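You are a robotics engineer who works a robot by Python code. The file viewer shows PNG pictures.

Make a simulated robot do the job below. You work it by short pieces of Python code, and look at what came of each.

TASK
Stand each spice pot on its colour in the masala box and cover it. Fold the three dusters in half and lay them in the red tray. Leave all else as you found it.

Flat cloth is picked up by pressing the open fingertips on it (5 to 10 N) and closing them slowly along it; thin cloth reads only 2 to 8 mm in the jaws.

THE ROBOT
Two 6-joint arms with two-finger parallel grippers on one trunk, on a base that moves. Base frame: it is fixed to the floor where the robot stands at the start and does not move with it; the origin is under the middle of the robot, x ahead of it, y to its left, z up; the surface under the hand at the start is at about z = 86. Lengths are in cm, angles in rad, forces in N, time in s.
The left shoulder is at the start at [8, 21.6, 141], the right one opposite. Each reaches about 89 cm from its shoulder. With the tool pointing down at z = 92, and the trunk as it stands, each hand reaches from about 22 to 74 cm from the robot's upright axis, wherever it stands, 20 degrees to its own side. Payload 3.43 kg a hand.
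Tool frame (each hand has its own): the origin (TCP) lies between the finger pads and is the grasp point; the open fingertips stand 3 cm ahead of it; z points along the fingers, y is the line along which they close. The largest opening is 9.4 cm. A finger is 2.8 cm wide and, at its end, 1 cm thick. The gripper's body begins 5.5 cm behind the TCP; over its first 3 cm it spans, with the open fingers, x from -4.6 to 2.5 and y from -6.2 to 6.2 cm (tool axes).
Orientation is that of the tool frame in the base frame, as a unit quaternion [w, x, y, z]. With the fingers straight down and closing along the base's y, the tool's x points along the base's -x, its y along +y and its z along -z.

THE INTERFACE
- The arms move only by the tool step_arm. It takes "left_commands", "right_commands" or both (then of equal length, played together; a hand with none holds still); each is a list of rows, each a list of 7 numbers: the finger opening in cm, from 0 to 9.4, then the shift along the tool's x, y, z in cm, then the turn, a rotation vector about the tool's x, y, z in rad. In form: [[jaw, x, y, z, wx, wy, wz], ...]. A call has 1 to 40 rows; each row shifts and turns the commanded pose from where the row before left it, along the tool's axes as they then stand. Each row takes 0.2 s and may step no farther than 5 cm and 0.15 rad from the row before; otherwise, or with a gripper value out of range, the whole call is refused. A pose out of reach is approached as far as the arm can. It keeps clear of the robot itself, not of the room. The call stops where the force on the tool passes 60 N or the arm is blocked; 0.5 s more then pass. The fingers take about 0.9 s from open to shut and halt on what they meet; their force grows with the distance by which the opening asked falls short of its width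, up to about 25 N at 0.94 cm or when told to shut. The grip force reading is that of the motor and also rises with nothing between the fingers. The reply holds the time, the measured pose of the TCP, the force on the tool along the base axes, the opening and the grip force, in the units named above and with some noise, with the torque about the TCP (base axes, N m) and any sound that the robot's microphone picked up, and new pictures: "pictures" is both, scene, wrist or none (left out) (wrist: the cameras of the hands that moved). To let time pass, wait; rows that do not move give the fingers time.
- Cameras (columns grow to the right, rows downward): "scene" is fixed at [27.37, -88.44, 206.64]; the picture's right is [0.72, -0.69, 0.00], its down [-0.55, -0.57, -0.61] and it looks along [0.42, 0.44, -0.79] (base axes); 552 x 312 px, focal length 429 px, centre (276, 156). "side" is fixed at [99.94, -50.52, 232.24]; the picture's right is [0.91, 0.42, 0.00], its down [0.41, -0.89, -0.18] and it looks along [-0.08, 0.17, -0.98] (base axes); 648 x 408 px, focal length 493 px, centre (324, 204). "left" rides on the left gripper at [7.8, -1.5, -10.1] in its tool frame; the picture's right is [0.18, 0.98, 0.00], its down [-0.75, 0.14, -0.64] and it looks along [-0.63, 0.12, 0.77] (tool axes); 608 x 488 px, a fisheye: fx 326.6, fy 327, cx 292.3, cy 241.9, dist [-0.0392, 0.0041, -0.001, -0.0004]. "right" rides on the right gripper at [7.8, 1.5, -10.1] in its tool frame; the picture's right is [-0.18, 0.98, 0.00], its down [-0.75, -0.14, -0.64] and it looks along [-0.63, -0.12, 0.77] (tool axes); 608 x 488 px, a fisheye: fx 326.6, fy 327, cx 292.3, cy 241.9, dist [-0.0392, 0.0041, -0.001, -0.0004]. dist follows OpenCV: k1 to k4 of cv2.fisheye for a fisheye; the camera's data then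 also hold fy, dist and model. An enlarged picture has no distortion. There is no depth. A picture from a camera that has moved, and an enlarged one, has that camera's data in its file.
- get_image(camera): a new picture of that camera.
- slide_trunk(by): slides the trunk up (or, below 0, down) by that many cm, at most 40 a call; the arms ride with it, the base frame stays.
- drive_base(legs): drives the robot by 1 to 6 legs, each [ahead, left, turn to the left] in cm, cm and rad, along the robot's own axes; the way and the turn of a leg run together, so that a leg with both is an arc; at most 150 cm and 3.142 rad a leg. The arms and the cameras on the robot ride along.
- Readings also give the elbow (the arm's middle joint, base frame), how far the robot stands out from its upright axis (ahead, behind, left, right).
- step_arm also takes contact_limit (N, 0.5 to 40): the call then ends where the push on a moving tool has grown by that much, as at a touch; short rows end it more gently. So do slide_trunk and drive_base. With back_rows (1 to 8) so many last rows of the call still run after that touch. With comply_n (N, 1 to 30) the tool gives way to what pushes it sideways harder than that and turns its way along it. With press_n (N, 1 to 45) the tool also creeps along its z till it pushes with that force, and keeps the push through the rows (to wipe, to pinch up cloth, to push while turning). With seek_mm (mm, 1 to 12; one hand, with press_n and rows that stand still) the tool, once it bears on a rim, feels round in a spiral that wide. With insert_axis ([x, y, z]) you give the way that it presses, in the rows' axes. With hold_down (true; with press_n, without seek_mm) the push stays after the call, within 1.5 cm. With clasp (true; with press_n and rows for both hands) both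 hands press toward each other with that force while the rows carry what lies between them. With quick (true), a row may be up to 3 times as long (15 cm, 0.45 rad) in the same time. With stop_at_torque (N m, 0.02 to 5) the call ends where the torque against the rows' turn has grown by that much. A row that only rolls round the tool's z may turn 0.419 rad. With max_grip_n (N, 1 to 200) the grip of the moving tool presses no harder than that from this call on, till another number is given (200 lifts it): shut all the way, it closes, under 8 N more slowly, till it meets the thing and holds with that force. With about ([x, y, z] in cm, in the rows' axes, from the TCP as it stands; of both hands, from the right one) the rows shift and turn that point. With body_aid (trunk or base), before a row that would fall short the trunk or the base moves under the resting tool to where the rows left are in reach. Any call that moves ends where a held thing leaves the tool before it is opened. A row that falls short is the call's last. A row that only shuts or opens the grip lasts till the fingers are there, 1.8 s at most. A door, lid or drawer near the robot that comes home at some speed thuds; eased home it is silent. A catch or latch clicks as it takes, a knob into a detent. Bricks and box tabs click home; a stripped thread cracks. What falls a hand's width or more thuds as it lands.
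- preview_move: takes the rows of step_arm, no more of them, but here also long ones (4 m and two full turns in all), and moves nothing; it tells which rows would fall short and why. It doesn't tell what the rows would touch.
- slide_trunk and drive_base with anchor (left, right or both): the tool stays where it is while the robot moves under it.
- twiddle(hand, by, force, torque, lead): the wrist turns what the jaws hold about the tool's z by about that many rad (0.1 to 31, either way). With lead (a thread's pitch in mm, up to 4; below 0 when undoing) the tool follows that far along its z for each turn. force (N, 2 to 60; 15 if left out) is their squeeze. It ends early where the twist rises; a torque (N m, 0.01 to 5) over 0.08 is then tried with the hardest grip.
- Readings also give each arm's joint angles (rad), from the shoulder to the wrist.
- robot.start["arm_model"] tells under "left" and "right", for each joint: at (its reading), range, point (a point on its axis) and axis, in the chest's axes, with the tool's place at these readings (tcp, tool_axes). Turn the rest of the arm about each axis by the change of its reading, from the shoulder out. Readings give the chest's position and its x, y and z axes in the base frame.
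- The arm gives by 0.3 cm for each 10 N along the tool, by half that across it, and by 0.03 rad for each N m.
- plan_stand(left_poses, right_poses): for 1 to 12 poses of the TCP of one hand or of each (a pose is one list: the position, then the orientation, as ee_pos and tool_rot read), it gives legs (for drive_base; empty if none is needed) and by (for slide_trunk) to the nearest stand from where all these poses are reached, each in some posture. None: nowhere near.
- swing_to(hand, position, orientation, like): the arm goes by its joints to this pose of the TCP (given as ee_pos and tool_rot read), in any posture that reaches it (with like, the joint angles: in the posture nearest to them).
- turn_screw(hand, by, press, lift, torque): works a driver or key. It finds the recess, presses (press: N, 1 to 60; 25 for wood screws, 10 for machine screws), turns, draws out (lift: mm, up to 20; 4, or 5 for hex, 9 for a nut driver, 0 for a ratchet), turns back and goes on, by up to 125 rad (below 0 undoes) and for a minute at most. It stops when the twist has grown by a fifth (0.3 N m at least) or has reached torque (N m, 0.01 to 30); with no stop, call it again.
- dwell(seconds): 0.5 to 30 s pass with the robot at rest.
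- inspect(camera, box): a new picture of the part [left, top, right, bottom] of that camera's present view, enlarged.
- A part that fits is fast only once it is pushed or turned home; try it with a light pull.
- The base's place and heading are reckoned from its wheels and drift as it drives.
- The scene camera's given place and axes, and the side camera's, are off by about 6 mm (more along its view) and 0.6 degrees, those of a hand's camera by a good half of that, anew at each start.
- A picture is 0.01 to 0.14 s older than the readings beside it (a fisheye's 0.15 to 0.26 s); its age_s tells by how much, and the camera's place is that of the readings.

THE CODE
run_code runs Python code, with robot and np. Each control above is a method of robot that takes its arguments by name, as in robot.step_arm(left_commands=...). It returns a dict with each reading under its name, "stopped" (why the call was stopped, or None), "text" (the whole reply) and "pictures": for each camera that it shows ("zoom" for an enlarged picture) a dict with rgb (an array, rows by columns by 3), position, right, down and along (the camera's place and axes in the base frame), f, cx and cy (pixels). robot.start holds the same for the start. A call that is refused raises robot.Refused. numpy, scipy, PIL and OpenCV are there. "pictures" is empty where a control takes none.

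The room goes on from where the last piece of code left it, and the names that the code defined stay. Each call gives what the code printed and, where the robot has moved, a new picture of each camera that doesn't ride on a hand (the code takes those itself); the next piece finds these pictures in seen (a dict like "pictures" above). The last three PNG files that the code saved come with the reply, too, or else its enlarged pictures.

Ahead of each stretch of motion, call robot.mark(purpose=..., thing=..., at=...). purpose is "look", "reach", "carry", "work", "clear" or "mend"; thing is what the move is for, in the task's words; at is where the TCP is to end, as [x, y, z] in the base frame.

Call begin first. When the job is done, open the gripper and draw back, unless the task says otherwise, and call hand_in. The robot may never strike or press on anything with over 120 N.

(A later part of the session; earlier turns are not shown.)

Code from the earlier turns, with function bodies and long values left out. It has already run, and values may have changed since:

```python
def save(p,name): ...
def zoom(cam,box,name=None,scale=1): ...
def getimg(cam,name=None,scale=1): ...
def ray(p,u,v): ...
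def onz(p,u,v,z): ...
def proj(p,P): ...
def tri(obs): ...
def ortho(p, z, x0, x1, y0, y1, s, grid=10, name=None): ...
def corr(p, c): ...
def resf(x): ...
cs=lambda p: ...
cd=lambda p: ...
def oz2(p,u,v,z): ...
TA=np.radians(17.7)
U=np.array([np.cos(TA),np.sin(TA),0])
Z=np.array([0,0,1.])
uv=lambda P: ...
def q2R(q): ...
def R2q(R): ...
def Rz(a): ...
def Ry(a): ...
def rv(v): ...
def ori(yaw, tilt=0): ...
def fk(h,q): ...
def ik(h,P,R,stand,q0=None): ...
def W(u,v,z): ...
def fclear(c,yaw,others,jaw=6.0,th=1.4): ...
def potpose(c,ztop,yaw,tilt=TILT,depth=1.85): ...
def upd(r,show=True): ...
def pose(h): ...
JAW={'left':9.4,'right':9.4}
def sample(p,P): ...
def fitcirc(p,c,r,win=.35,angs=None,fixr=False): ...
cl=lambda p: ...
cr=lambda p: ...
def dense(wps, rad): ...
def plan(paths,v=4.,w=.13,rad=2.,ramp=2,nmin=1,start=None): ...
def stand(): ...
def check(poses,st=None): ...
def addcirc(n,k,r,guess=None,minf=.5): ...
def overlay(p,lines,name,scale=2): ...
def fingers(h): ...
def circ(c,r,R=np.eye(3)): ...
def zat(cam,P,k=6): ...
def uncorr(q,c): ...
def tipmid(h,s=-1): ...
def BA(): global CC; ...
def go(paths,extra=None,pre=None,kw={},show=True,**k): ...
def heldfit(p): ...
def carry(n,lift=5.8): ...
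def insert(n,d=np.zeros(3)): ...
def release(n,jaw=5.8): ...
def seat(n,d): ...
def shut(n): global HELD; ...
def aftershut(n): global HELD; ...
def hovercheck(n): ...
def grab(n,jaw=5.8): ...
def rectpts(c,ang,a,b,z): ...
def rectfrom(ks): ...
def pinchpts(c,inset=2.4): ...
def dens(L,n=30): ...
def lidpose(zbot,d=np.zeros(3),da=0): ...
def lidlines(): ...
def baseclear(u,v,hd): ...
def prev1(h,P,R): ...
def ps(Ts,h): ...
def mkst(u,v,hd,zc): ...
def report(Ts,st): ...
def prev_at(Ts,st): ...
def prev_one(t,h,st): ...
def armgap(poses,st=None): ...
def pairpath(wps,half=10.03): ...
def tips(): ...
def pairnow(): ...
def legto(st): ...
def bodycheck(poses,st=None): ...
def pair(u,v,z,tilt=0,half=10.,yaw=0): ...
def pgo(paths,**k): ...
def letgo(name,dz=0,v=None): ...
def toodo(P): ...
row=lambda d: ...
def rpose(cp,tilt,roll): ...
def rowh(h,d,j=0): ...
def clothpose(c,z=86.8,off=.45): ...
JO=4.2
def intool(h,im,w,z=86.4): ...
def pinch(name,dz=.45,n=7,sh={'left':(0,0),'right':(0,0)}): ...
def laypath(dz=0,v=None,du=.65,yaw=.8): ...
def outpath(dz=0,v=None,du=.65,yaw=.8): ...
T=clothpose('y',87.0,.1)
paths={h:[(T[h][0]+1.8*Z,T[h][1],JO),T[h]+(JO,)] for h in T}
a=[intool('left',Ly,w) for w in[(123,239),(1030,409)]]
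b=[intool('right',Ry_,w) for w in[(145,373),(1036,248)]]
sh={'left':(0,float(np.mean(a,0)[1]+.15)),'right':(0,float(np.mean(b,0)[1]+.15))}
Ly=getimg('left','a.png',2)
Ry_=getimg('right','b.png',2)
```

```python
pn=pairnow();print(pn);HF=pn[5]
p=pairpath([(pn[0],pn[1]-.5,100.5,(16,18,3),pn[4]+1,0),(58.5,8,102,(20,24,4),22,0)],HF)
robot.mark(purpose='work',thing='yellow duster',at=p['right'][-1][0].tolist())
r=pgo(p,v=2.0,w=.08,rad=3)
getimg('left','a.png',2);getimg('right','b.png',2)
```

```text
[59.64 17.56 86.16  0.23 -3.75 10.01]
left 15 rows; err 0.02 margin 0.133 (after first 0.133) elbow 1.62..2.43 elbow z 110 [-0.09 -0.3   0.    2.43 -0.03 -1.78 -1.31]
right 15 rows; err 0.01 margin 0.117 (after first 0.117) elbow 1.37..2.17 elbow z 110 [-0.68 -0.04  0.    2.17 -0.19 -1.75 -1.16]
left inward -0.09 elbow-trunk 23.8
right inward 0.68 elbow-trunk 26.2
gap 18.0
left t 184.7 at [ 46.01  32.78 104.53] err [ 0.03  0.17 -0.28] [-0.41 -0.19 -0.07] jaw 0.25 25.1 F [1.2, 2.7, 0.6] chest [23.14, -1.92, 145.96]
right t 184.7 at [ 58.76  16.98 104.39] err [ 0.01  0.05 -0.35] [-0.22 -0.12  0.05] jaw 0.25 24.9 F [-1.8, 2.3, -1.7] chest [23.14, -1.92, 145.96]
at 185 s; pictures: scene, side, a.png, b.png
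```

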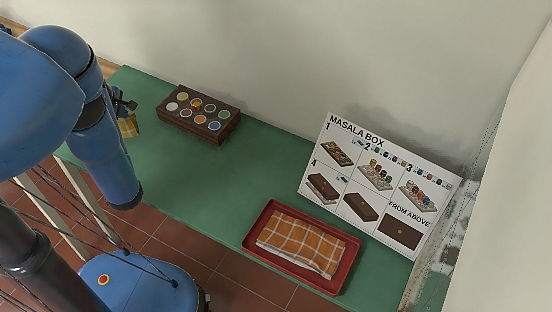

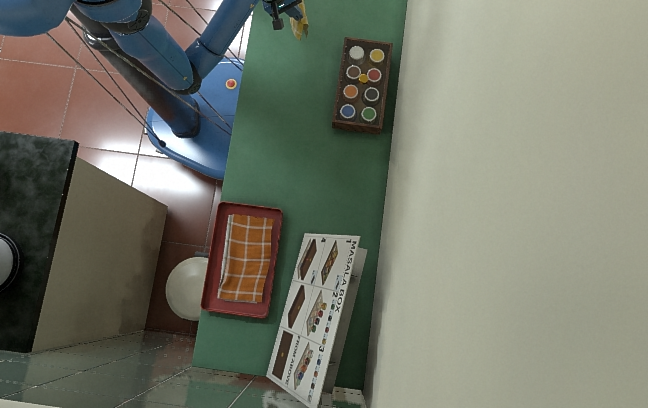

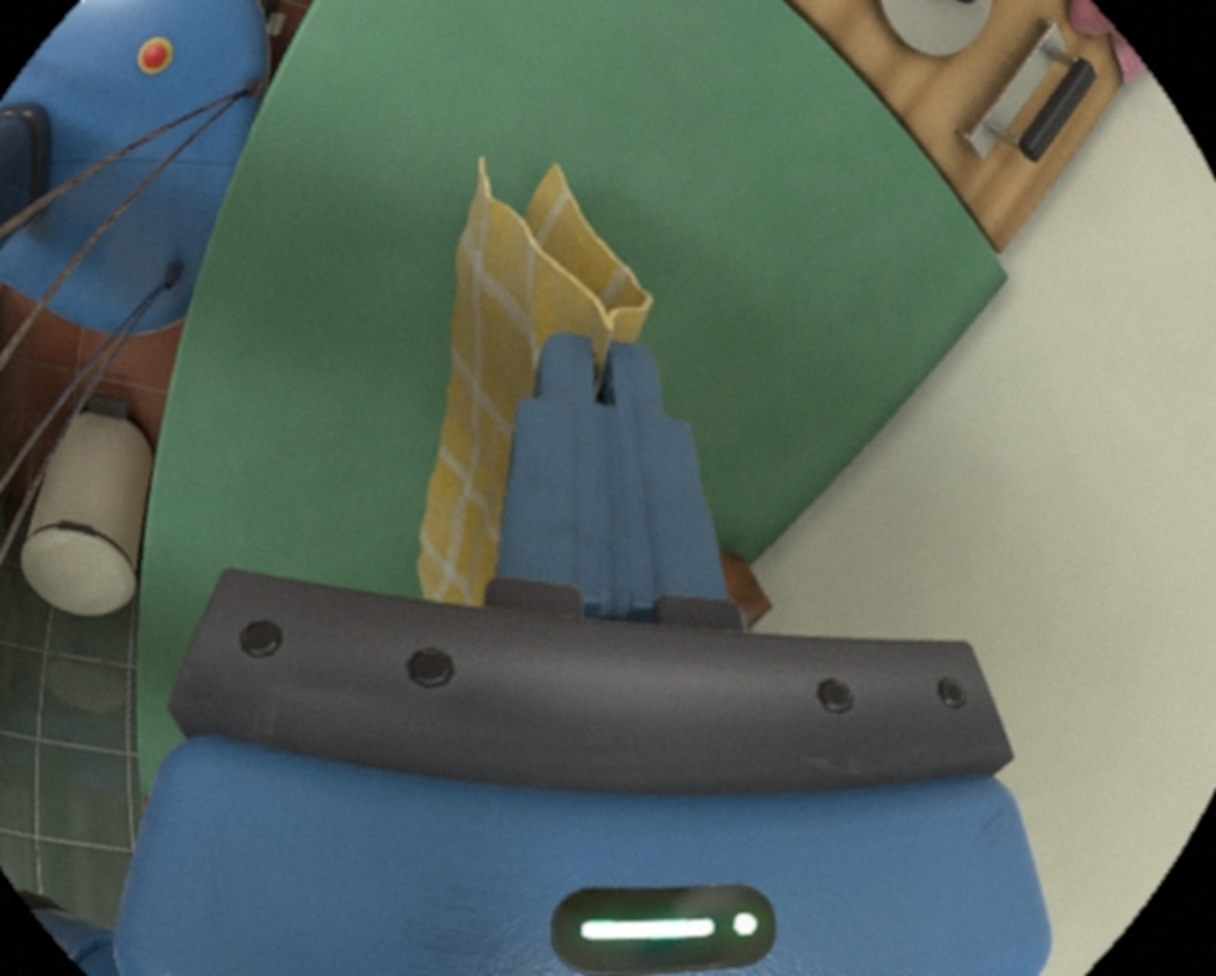

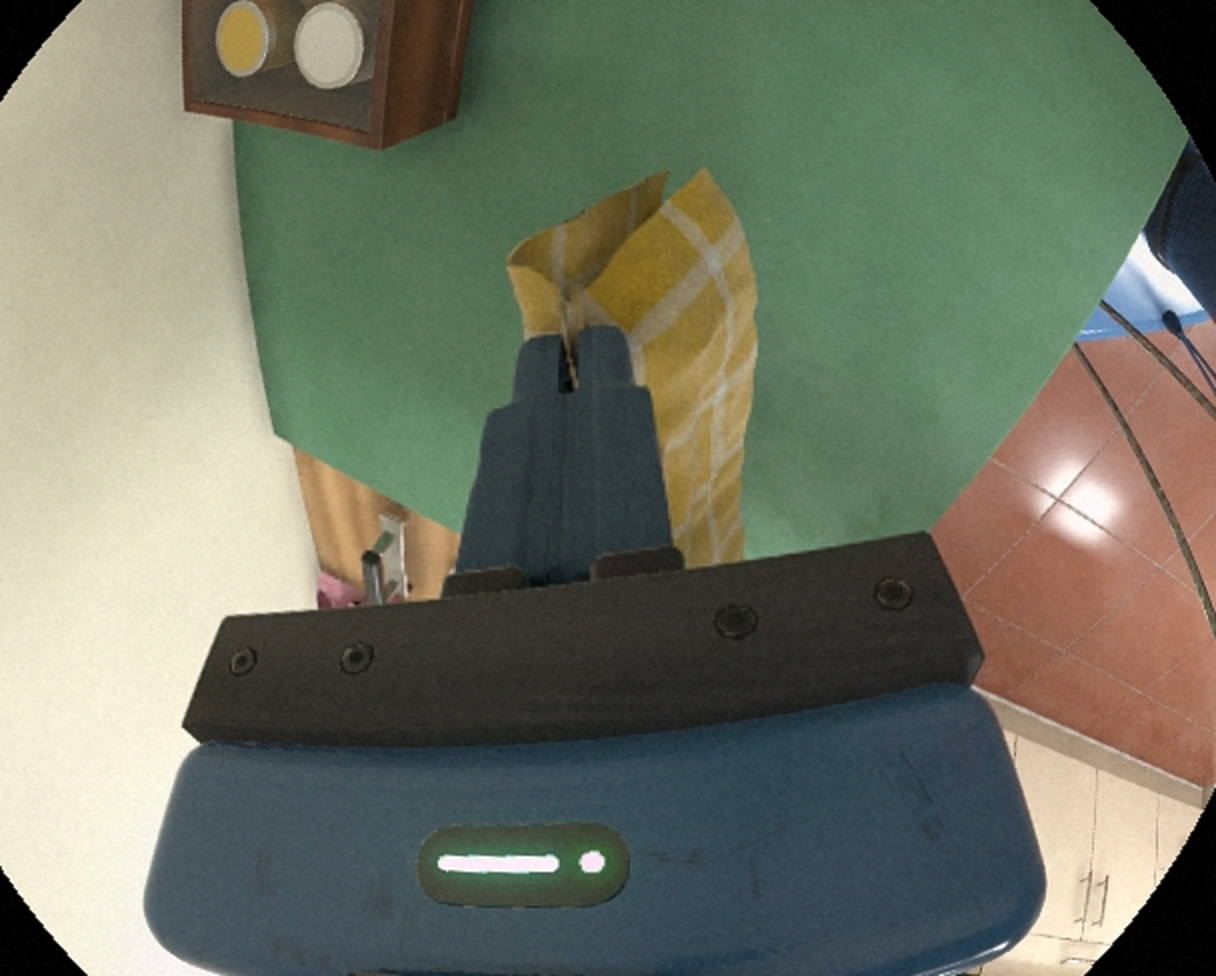

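```python
leg=legto(mkst(23.8,-19,-49.5,146))
robot.mark(purpose='carry',thing='yellow duster',at=pairpath(laypath(.6),HF)['right'][-1][0].tolist())
r=upd(robot.drive_base(legs=[leg]))
s=stand();print(uv(np.array(s)),np.degrees(s[2]-TA),pairnow())
z1=zat('scene',(tips()['right']+tips()['left'])/2,3.5);z2=zat('side',(tips()['right']+tips()['left'])/2,4)
overlay(z1,fingers('left')+fingers('right'),'a.png');overlay(z2,fingers('left')+fingers('right'),'b.png')
```

```text
leg [ 5.83 -9.2 ] -1.051448446522808 cabinet [16.5 16.5 16.2 15.6 14.6 13.6 12.3 10.7  8.8  7.1]
time_s: 188.6 | left_ee_pos: [70.12, -12.83, 104.52] | left_wrist_force: [0.0, -3.1, -0.5] | left_torque: [0.08, -0.01, 0.3] | left_grip_width: 0.25 | left_gripper_force: 24.8 | left_joint angles: [-0.08, -0.307, 0.0, 2.428, -0.019, -1.766, -1.312] | right_ee_pos: [63.07, -31.87, 104.45] | right_wrist_force: [-0.2, 1.8, -0.6] | right_torque: [0.12, -0.24, -0.09] | right_grip_width: 0.25 | right_gripper_force: 24.9 | right_joint angles: [-0.684, -0.042, 0.0, 2.166, -0.199, -1.747, -1.157] | trunk travel left (down, up): [-79.1, 4.9] | robot x, y, heading: [28.73, -10.8, -0.538] | chest position: [28.61, -10.86, 145.96]
[ 23.95 -19.04] -48.51734598540543 [ 57.46 -42.31 101.71  20.31 -37.44  10.04]
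at 189 s; pictures: scene, side, a.png, b.png
```

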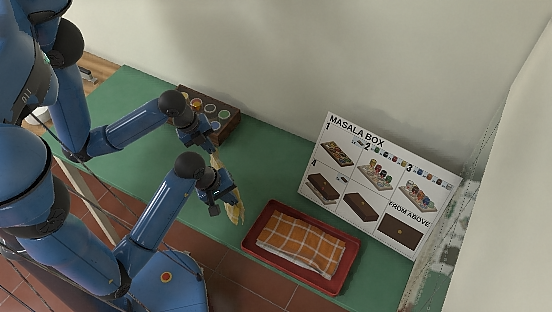

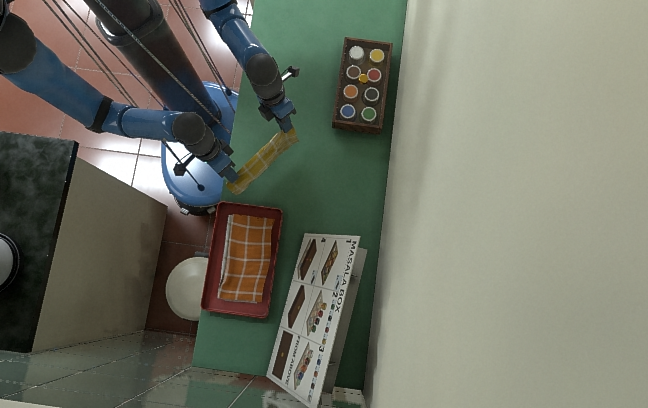

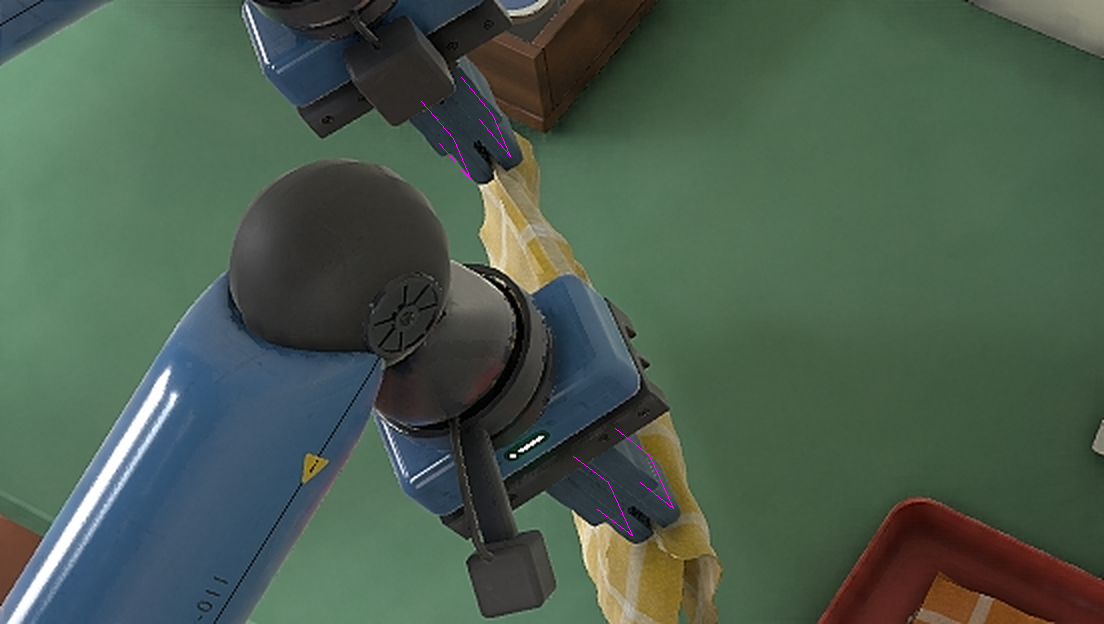

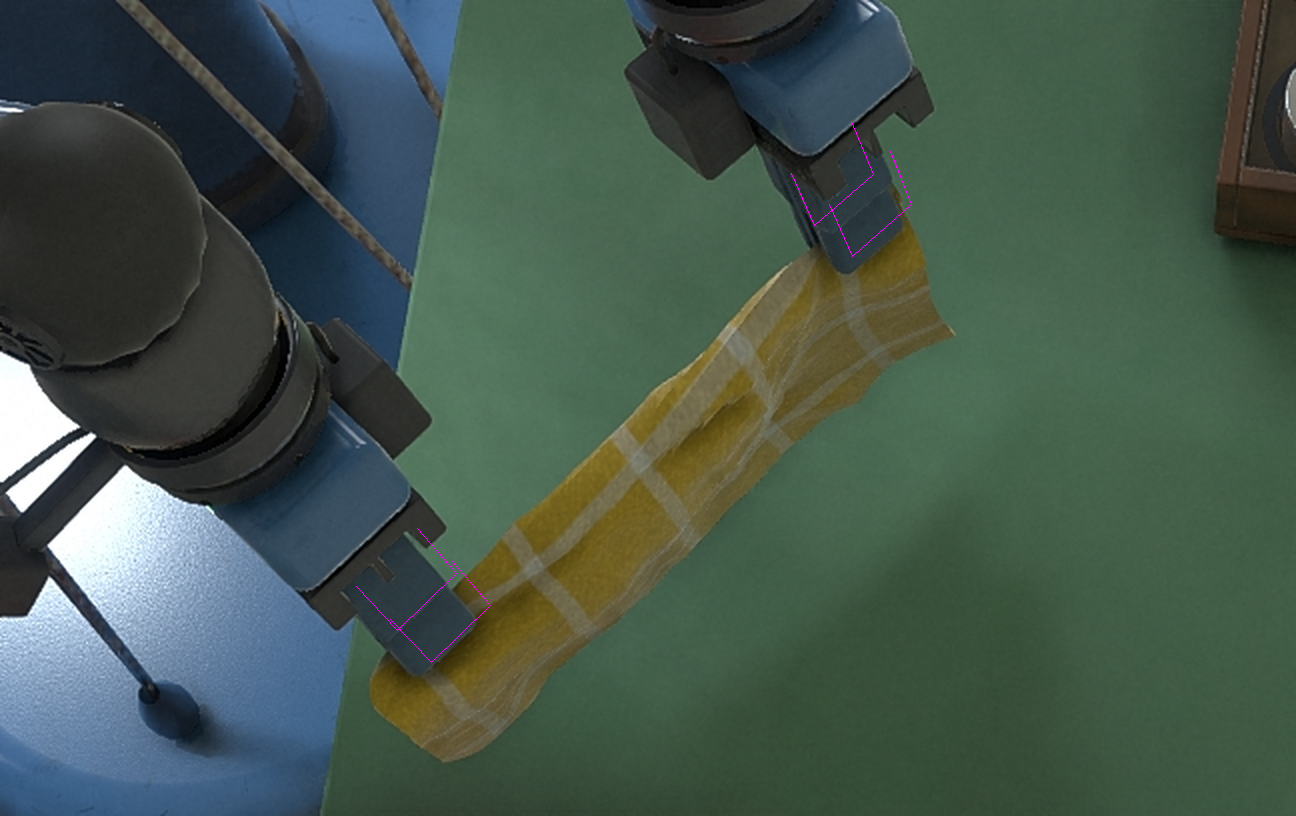

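```python
VT=-70.2; LP=laypath(.55,du=.8,yaw=.9)
rows,poses=plan(pairpath(LP,HF));bodycheck(poses);print(armgap(poses))
r=pgo(pairpath(LP[:2],HF),v=2.8,w=.1,ramp=3,rad=1.5)
getimg('left','a.png',2);getimg('right','b.png',2);overlay(zat('side',W(60,VT,92),3),fingers('left')+fingers('right'),'c.png')
```

```text
left inward -0.84 elbow-trunk 23.8
right inward -0.21 elbow-trunk 26.8
[20. 20. 20. 20. 19. 19. 19. 19. 20. 19. 19. 18. 18. 17. 16. 15. 14.]
left 17 rows; err 0.01 margin 0.140 (after first 0.145) elbow 1.45..2.43 elbow z 110 [-0.43  0.44  0.    1.45 -0.27 -1.72 -0.35]
right 17 rows; err 0.01 margin 0.259 (after first 0.267) elbow 0.86..2.17 elbow z 110 [-0.08  0.74  0.    0.86  0.37 -1.25 -2.41]
left inward -0.43 elbow-trunk 23.8
right inward 0.08 elbow-trunk 26.8
gap 19.0
left t 194.1 at [ 80.86 -37.26 101.37] err [-0.03 -0.1   0.01] [-0.08 -0.17 -0.16] jaw 0.25 25.3 F [1.7, 0.3, 1.0] chest [28.62, -11.03, 145.97]
right t 194.1 at [ 86.83 -56.58 101.15] err [ 0.04 -0.06  0.03] [ 0.15 -0.12  0.1 ] jaw 0.25 24.7 F [0.2, 0.7, 0.0] chest [28.62, -11.03, 145.97]
at 194 s; pictures: scene, side, a.png, b.png, c.png
```

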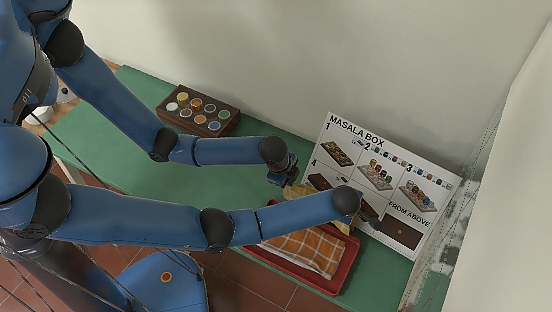

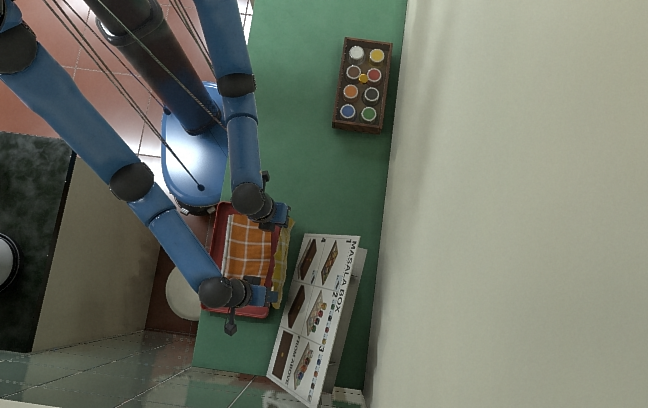

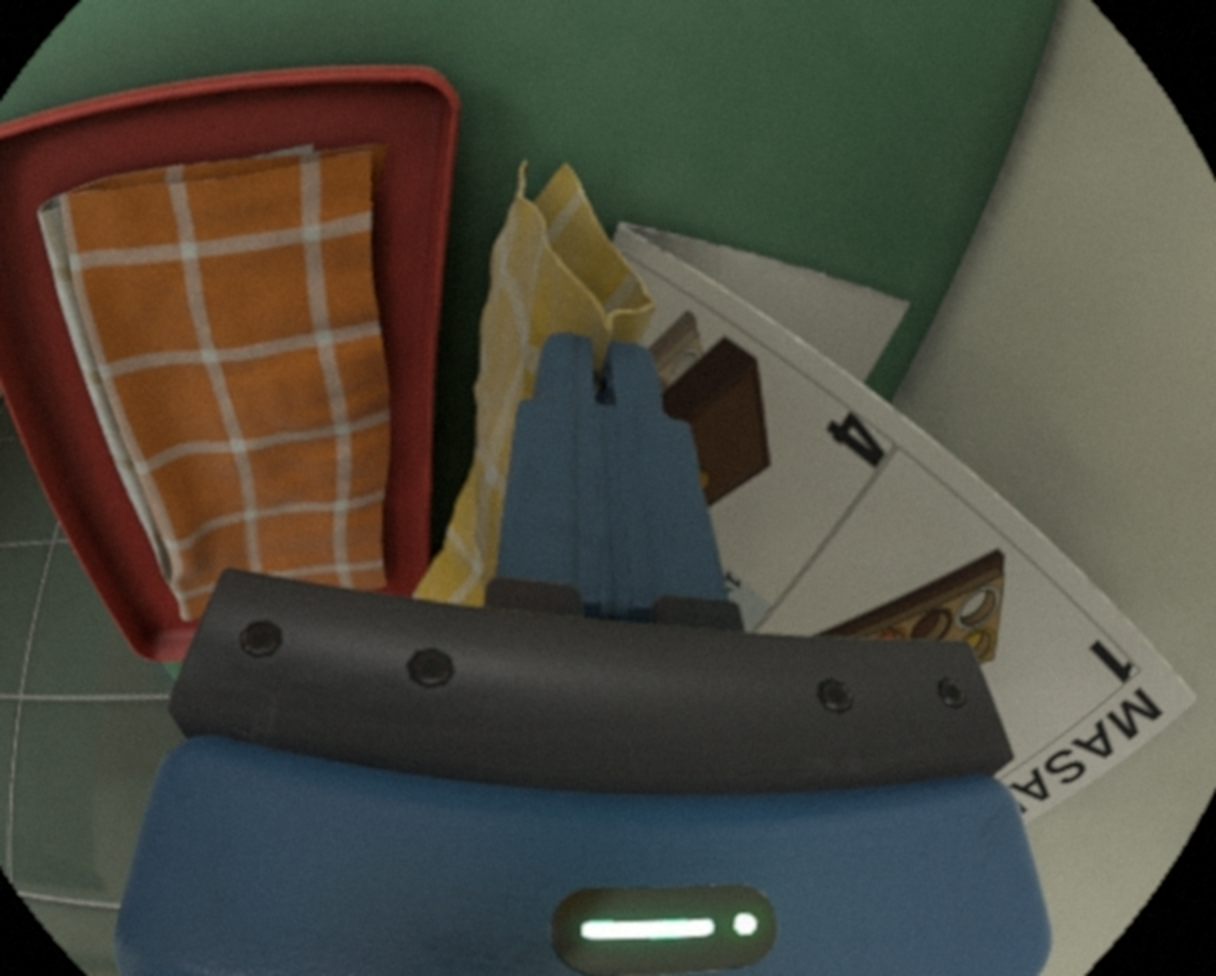

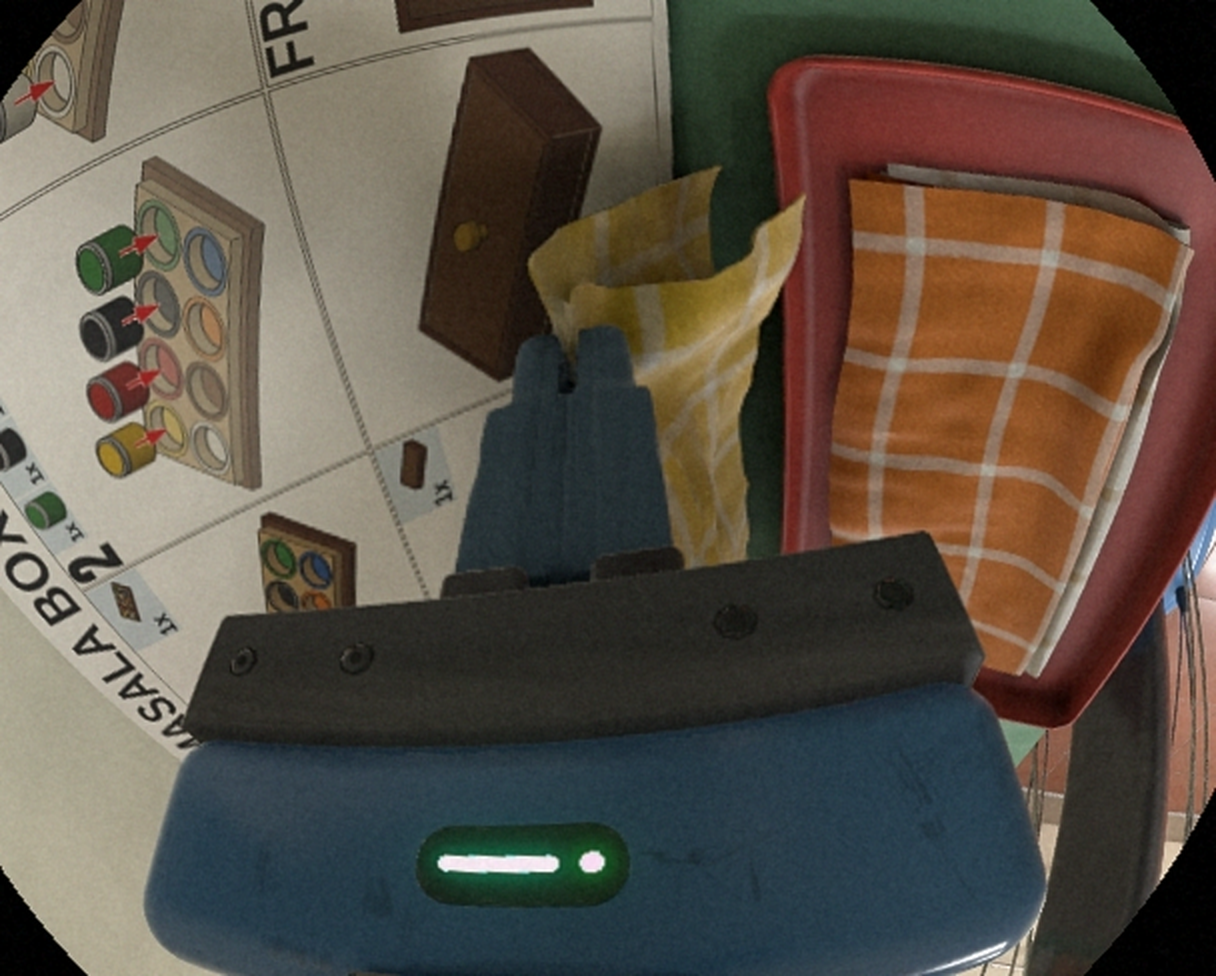

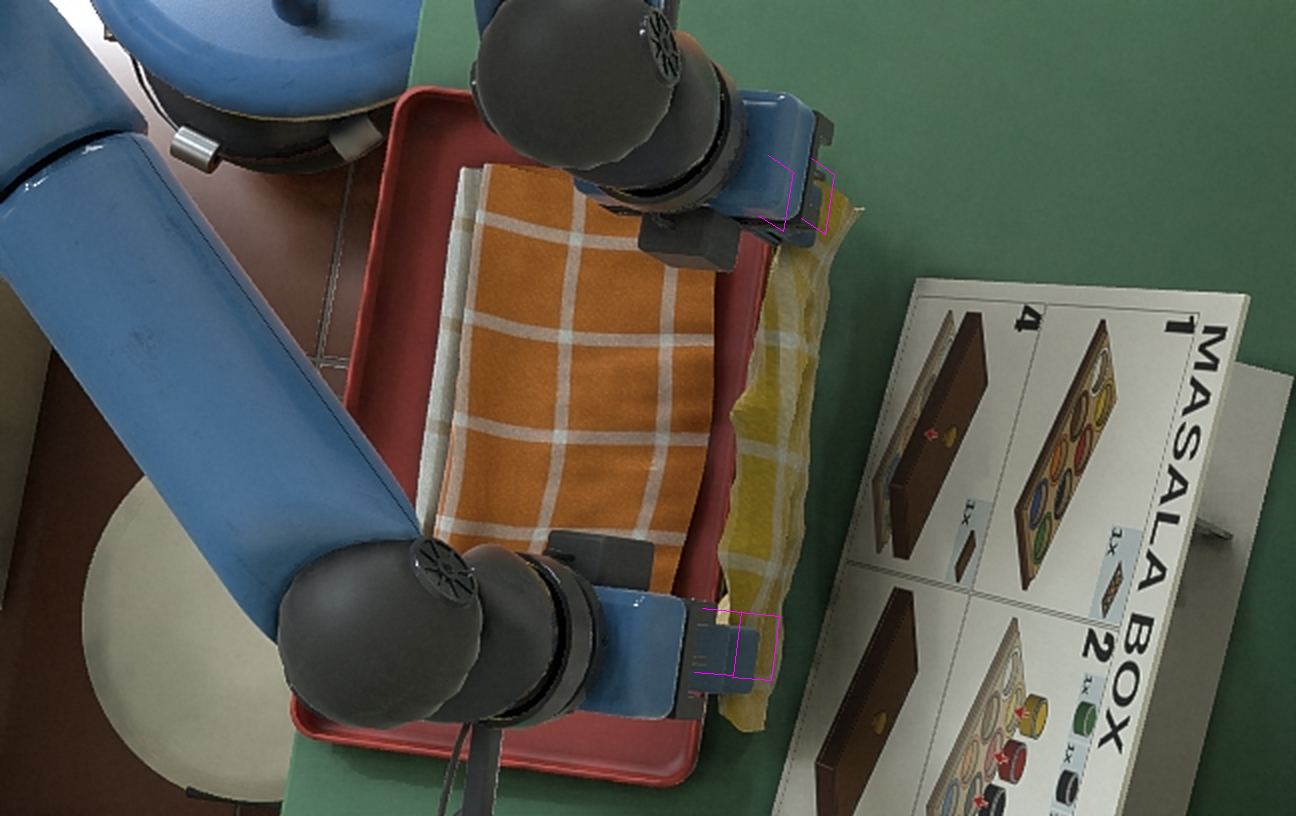

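```python
a=list(LP[2]);a[2]=97.0;b=list(LP[3]);b[2]=95.0
r=pgo(pairpath([a,b],HF),v=1.5,w=.08,ramp=1,rad=2)
getimg('left','a.png',2);getimg('right','b.png',2)
```

```text
left 9 rows; err 0.01 margin 0.284 (after first 0.286) elbow 1.45..1.49 elbow z 113 [-0.68  0.33  0.    1.47 -0.41 -1.66 -0.12]
right 9 rows; err 0.01 margin 0.423 (after first 0.423) elbow 0.86..1.20 elbow z 115 [ 0.09  0.45  0.    1.2   0.54 -1.28 -2.58]
left inward -0.68 elbow-trunk 30.3
right inward -0.09 elbow-trunk 41.9
gap 17.0
left t 196.8 at [ 71.52 -40.06  97.8 ] err [0.03 0.   0.07] [0.2  0.5  0.28] jaw 0.25 24.8 F [2.9, 0.8, 1.5] chest [28.65, -11.02, 145.96]
right t 196.8 at [ 77.41 -59.43  97.42] err [-0.    0.09  0.02] [-0.18  0.05 -0.12] jaw 0.25 24.8 F [0.1, 1.8, 0.9] chest [28.65, -11.02, 145.96]
at 197 s; pictures: scene, side, a.png, b.png
```

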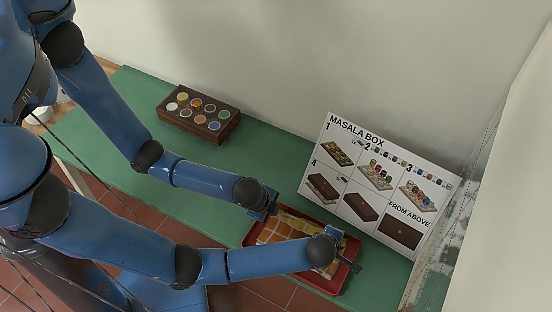

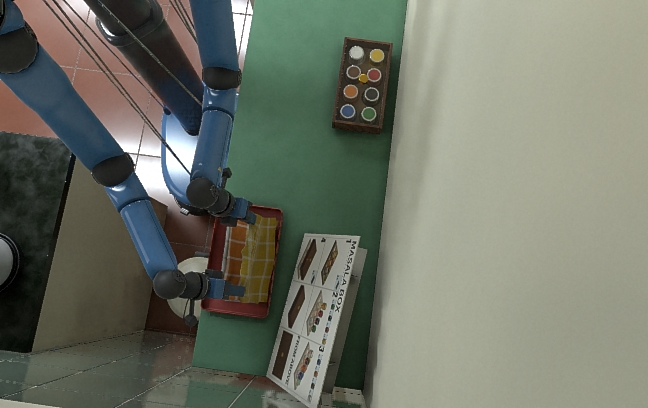

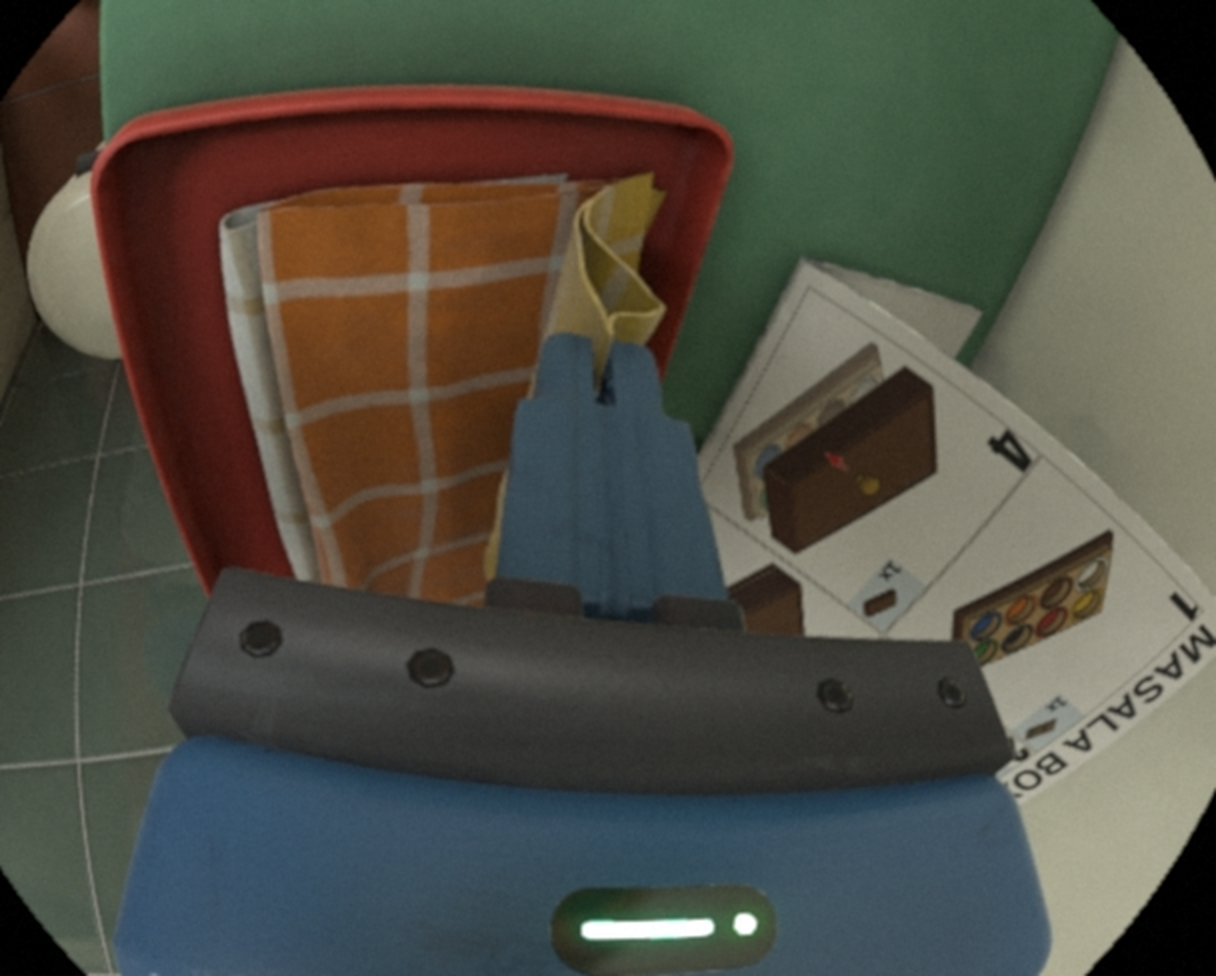

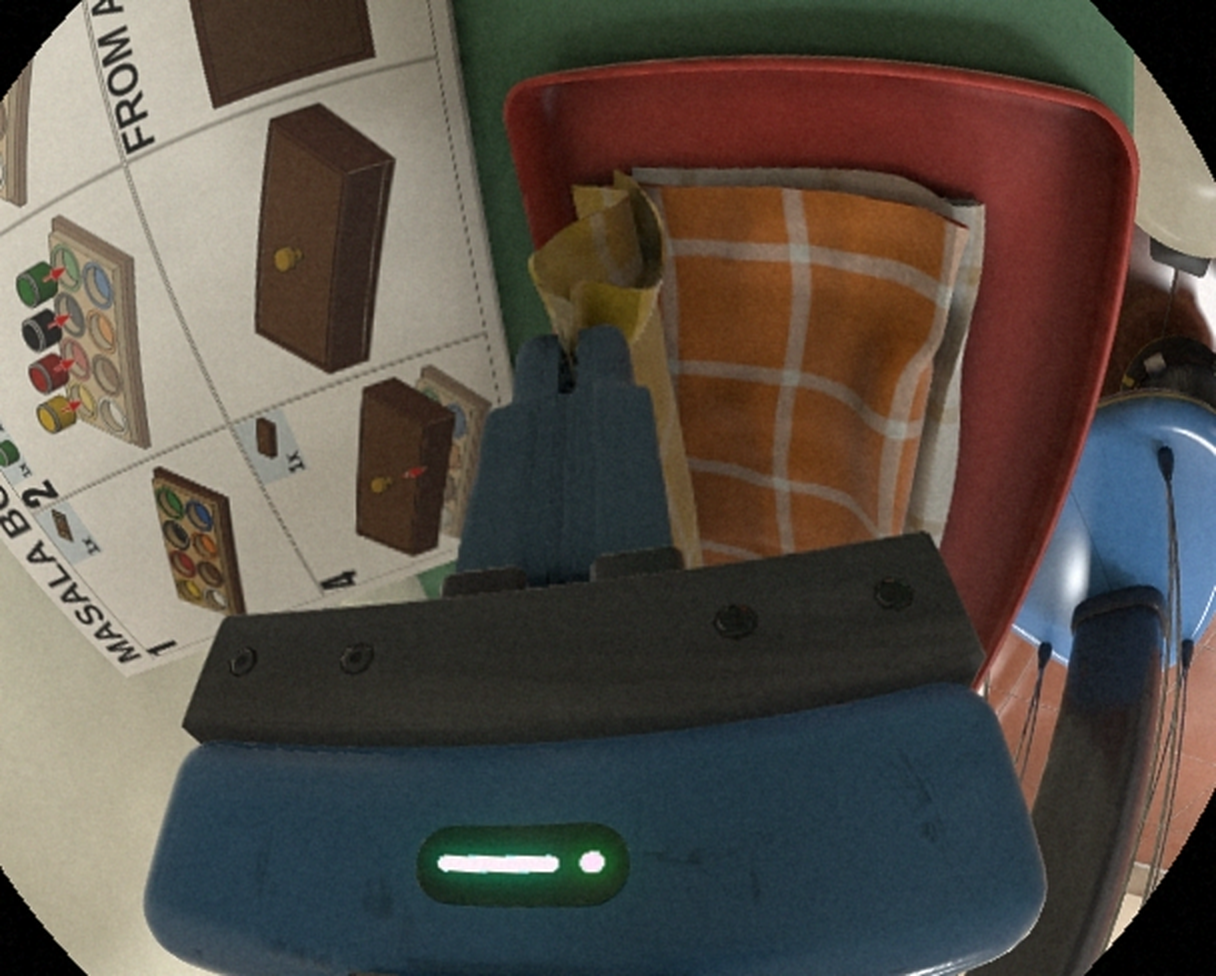

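```python
LP=laypath(.4,du=.95,yaw=.9)
r=pgo(pairpath(LP[4:],HF),v=1.5,w=.08,ramp=1,rad=2)
getimg('left','a.png',2);getimg('right','b.png',2);overlay(zat('side',W(55,VT-.7,88),3.4),[],'c.png')
```

```text
left 7 rows; err 0.01 margin 0.339 (after first 0.353) elbow 1.26..1.46 elbow z 113 [-0.84  0.33  0.    1.26 -0.53 -1.53  0.11]
right 7 rows; err 0.01 margin 0.191 (after first 0.191) elbow 1.14..1.21 elbow z 113 [ 0.21  0.35  0.    1.14  0.69 -1.18 -2.81]
left inward -0.84 elbow-trunk 28.0
right inward -0.21 elbow-trunk 40.0
gap 15.0
left t 198.7 at [ 66.01 -41.79  91.88] err [-0.01 -0.03 -0.1 ] [ 0.06 -0.08 -0.09] jaw 0.25 24.8 F [4.7, 0.4, 2.3] chest [28.63, -11.04, 145.96]
right t 198.7 at [ 72.04 -61.29  91.57] err [ 0.01 -0.05 -0.06] [ 0.29 -0.05 -0.01] jaw 0.23 25.0 F [-1.3, 0.9, 0.7] chest [28.63, -11.04, 145.96]
at 199 s; pictures: scene, side, a.png, b.png, c.png
```

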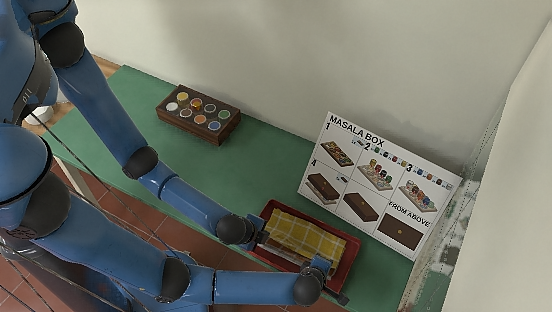

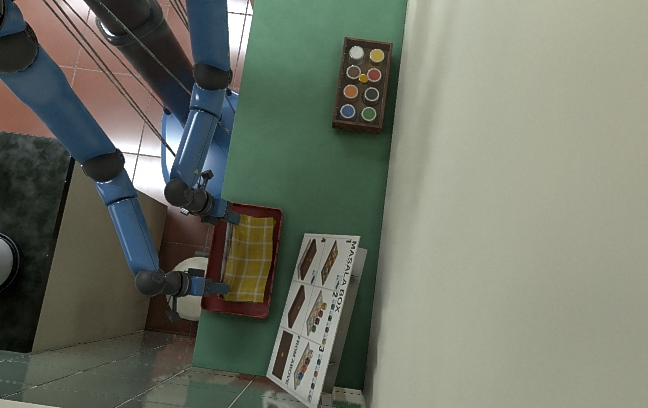

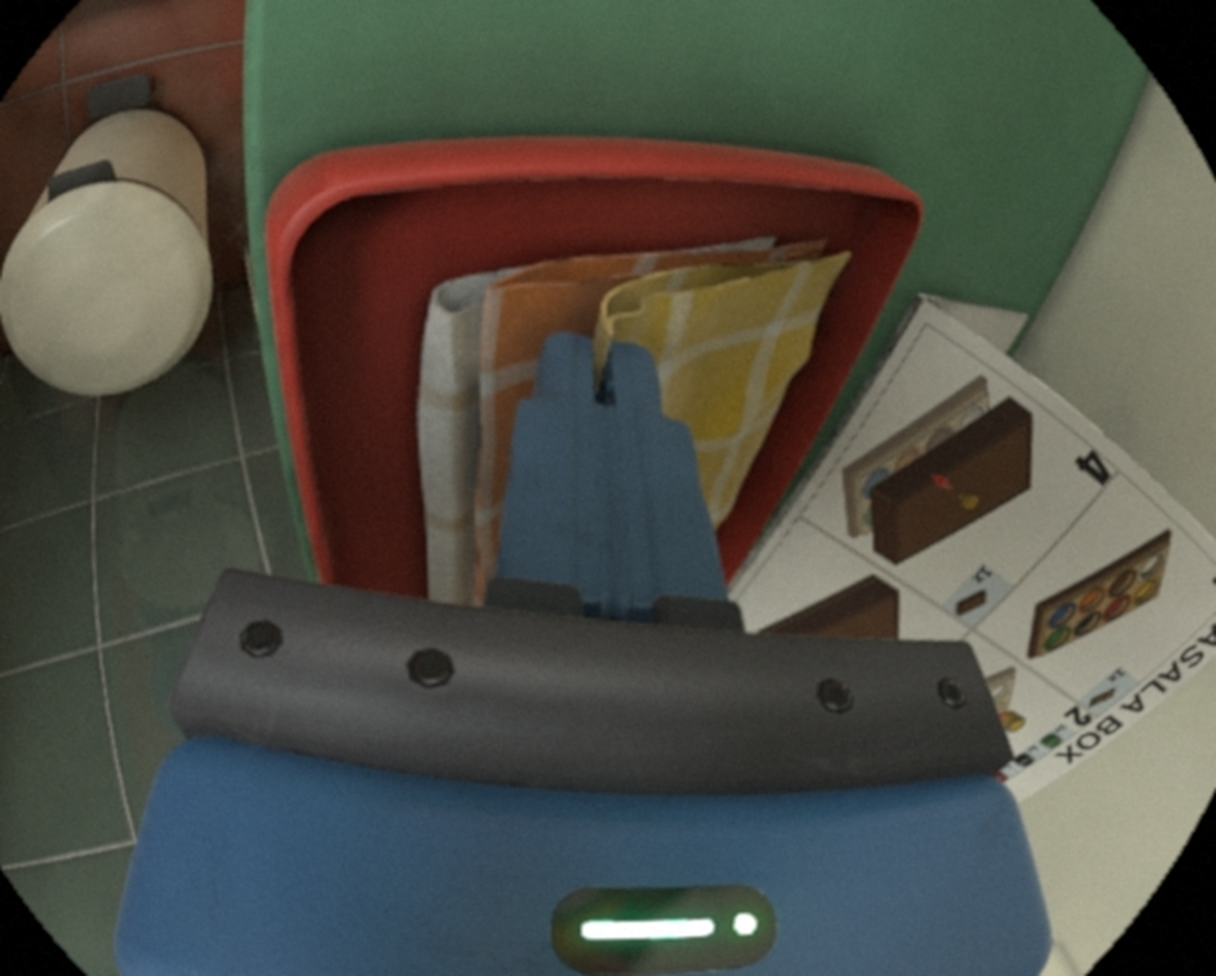

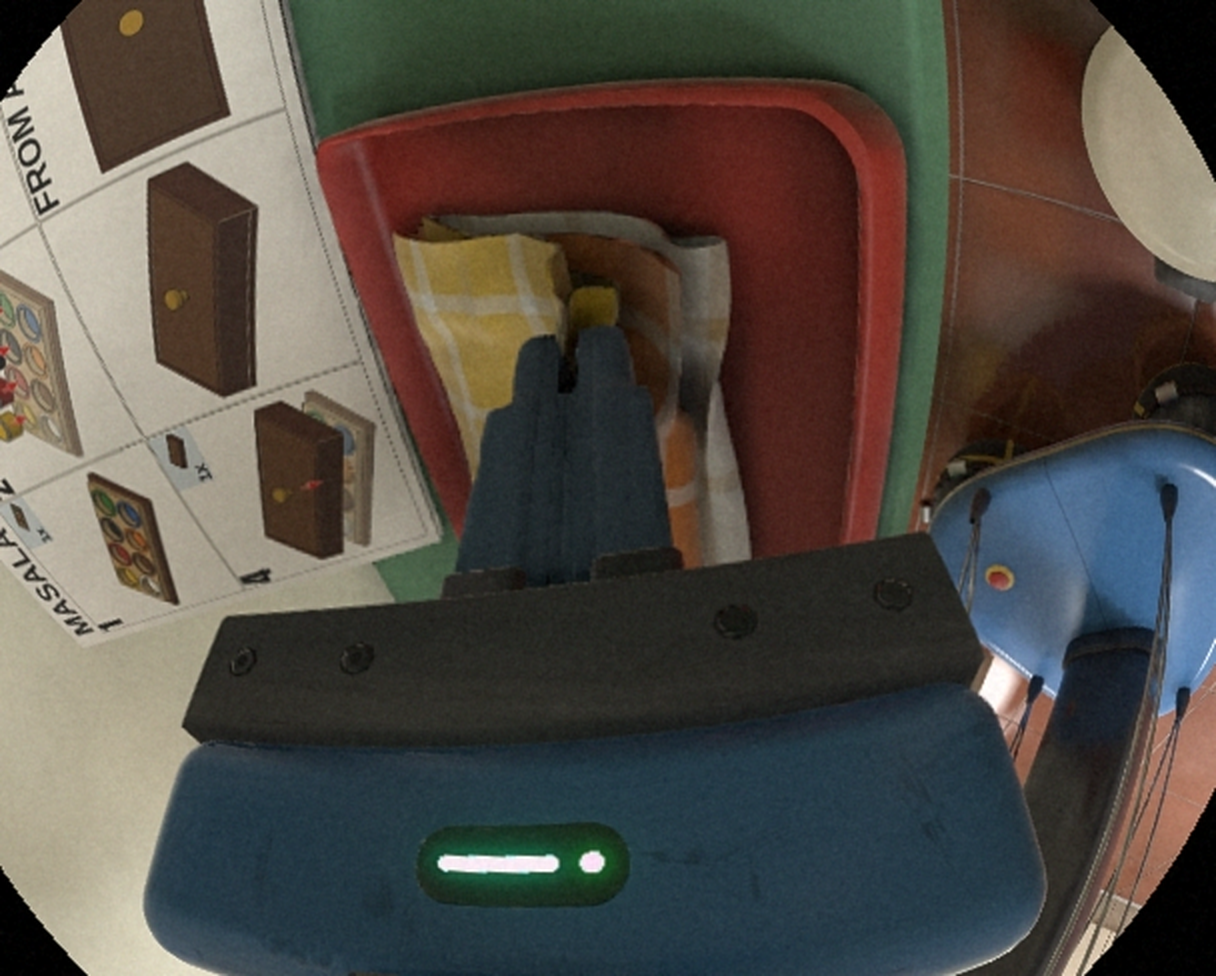

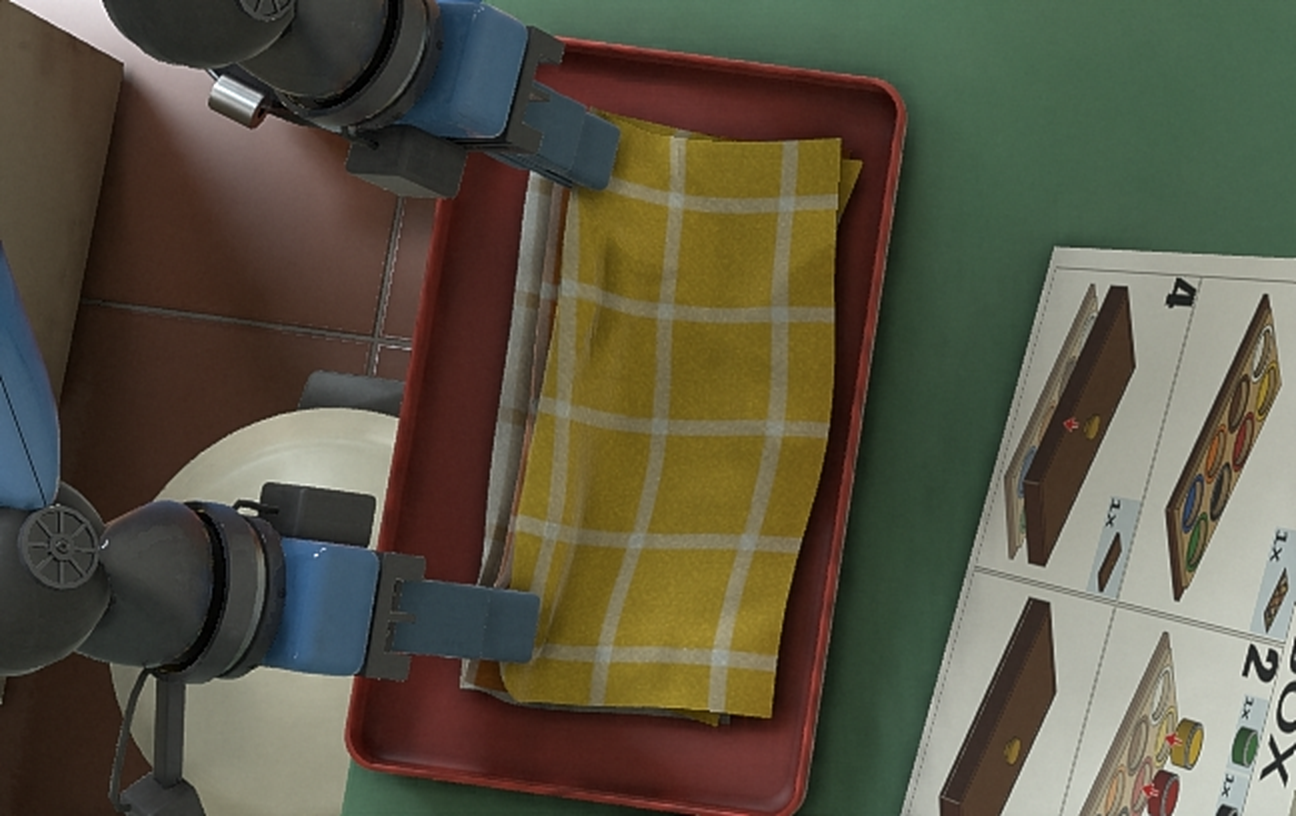

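```python
p=pairpath(outpath(.4,du=.95,yaw=.9),HF)
robot.mark(purpose='clear',thing='yellow duster',at=p['right'][-1][0].tolist())
JAW.update(left=2.2,right=2.2)
go(p,pre=[2.2],v=1.2,ramp=0)
getimg('right','a.png',2);zt=zat('side',W(55,-71.3,88),4);overlay(zt,[],'b.png');zs=zat('scene',W(56,-77,88),6);overlay(zs,[],'c.png')
```

```text
left t 200.6 at [ 64.52 -42.22  94.48] err [-0.06 -0.01  0.05] [-0.01 -0.56 -0.13] jaw 2.24 0.1 F [2.9, 2.1, 0.3] chest [28.62, -11.05, 145.96]
right t 200.6 at [ 70.47 -61.69  94.13] err [-0.07  0.02  0.07] [-0.1   0.32 -0.11] jaw 2.22 0.0 F [1.2, -0.6, 0.4] chest [28.62, -11.05, 145.96]
at 201 s; pictures: scene, side, a.png, b.png, c.png
```

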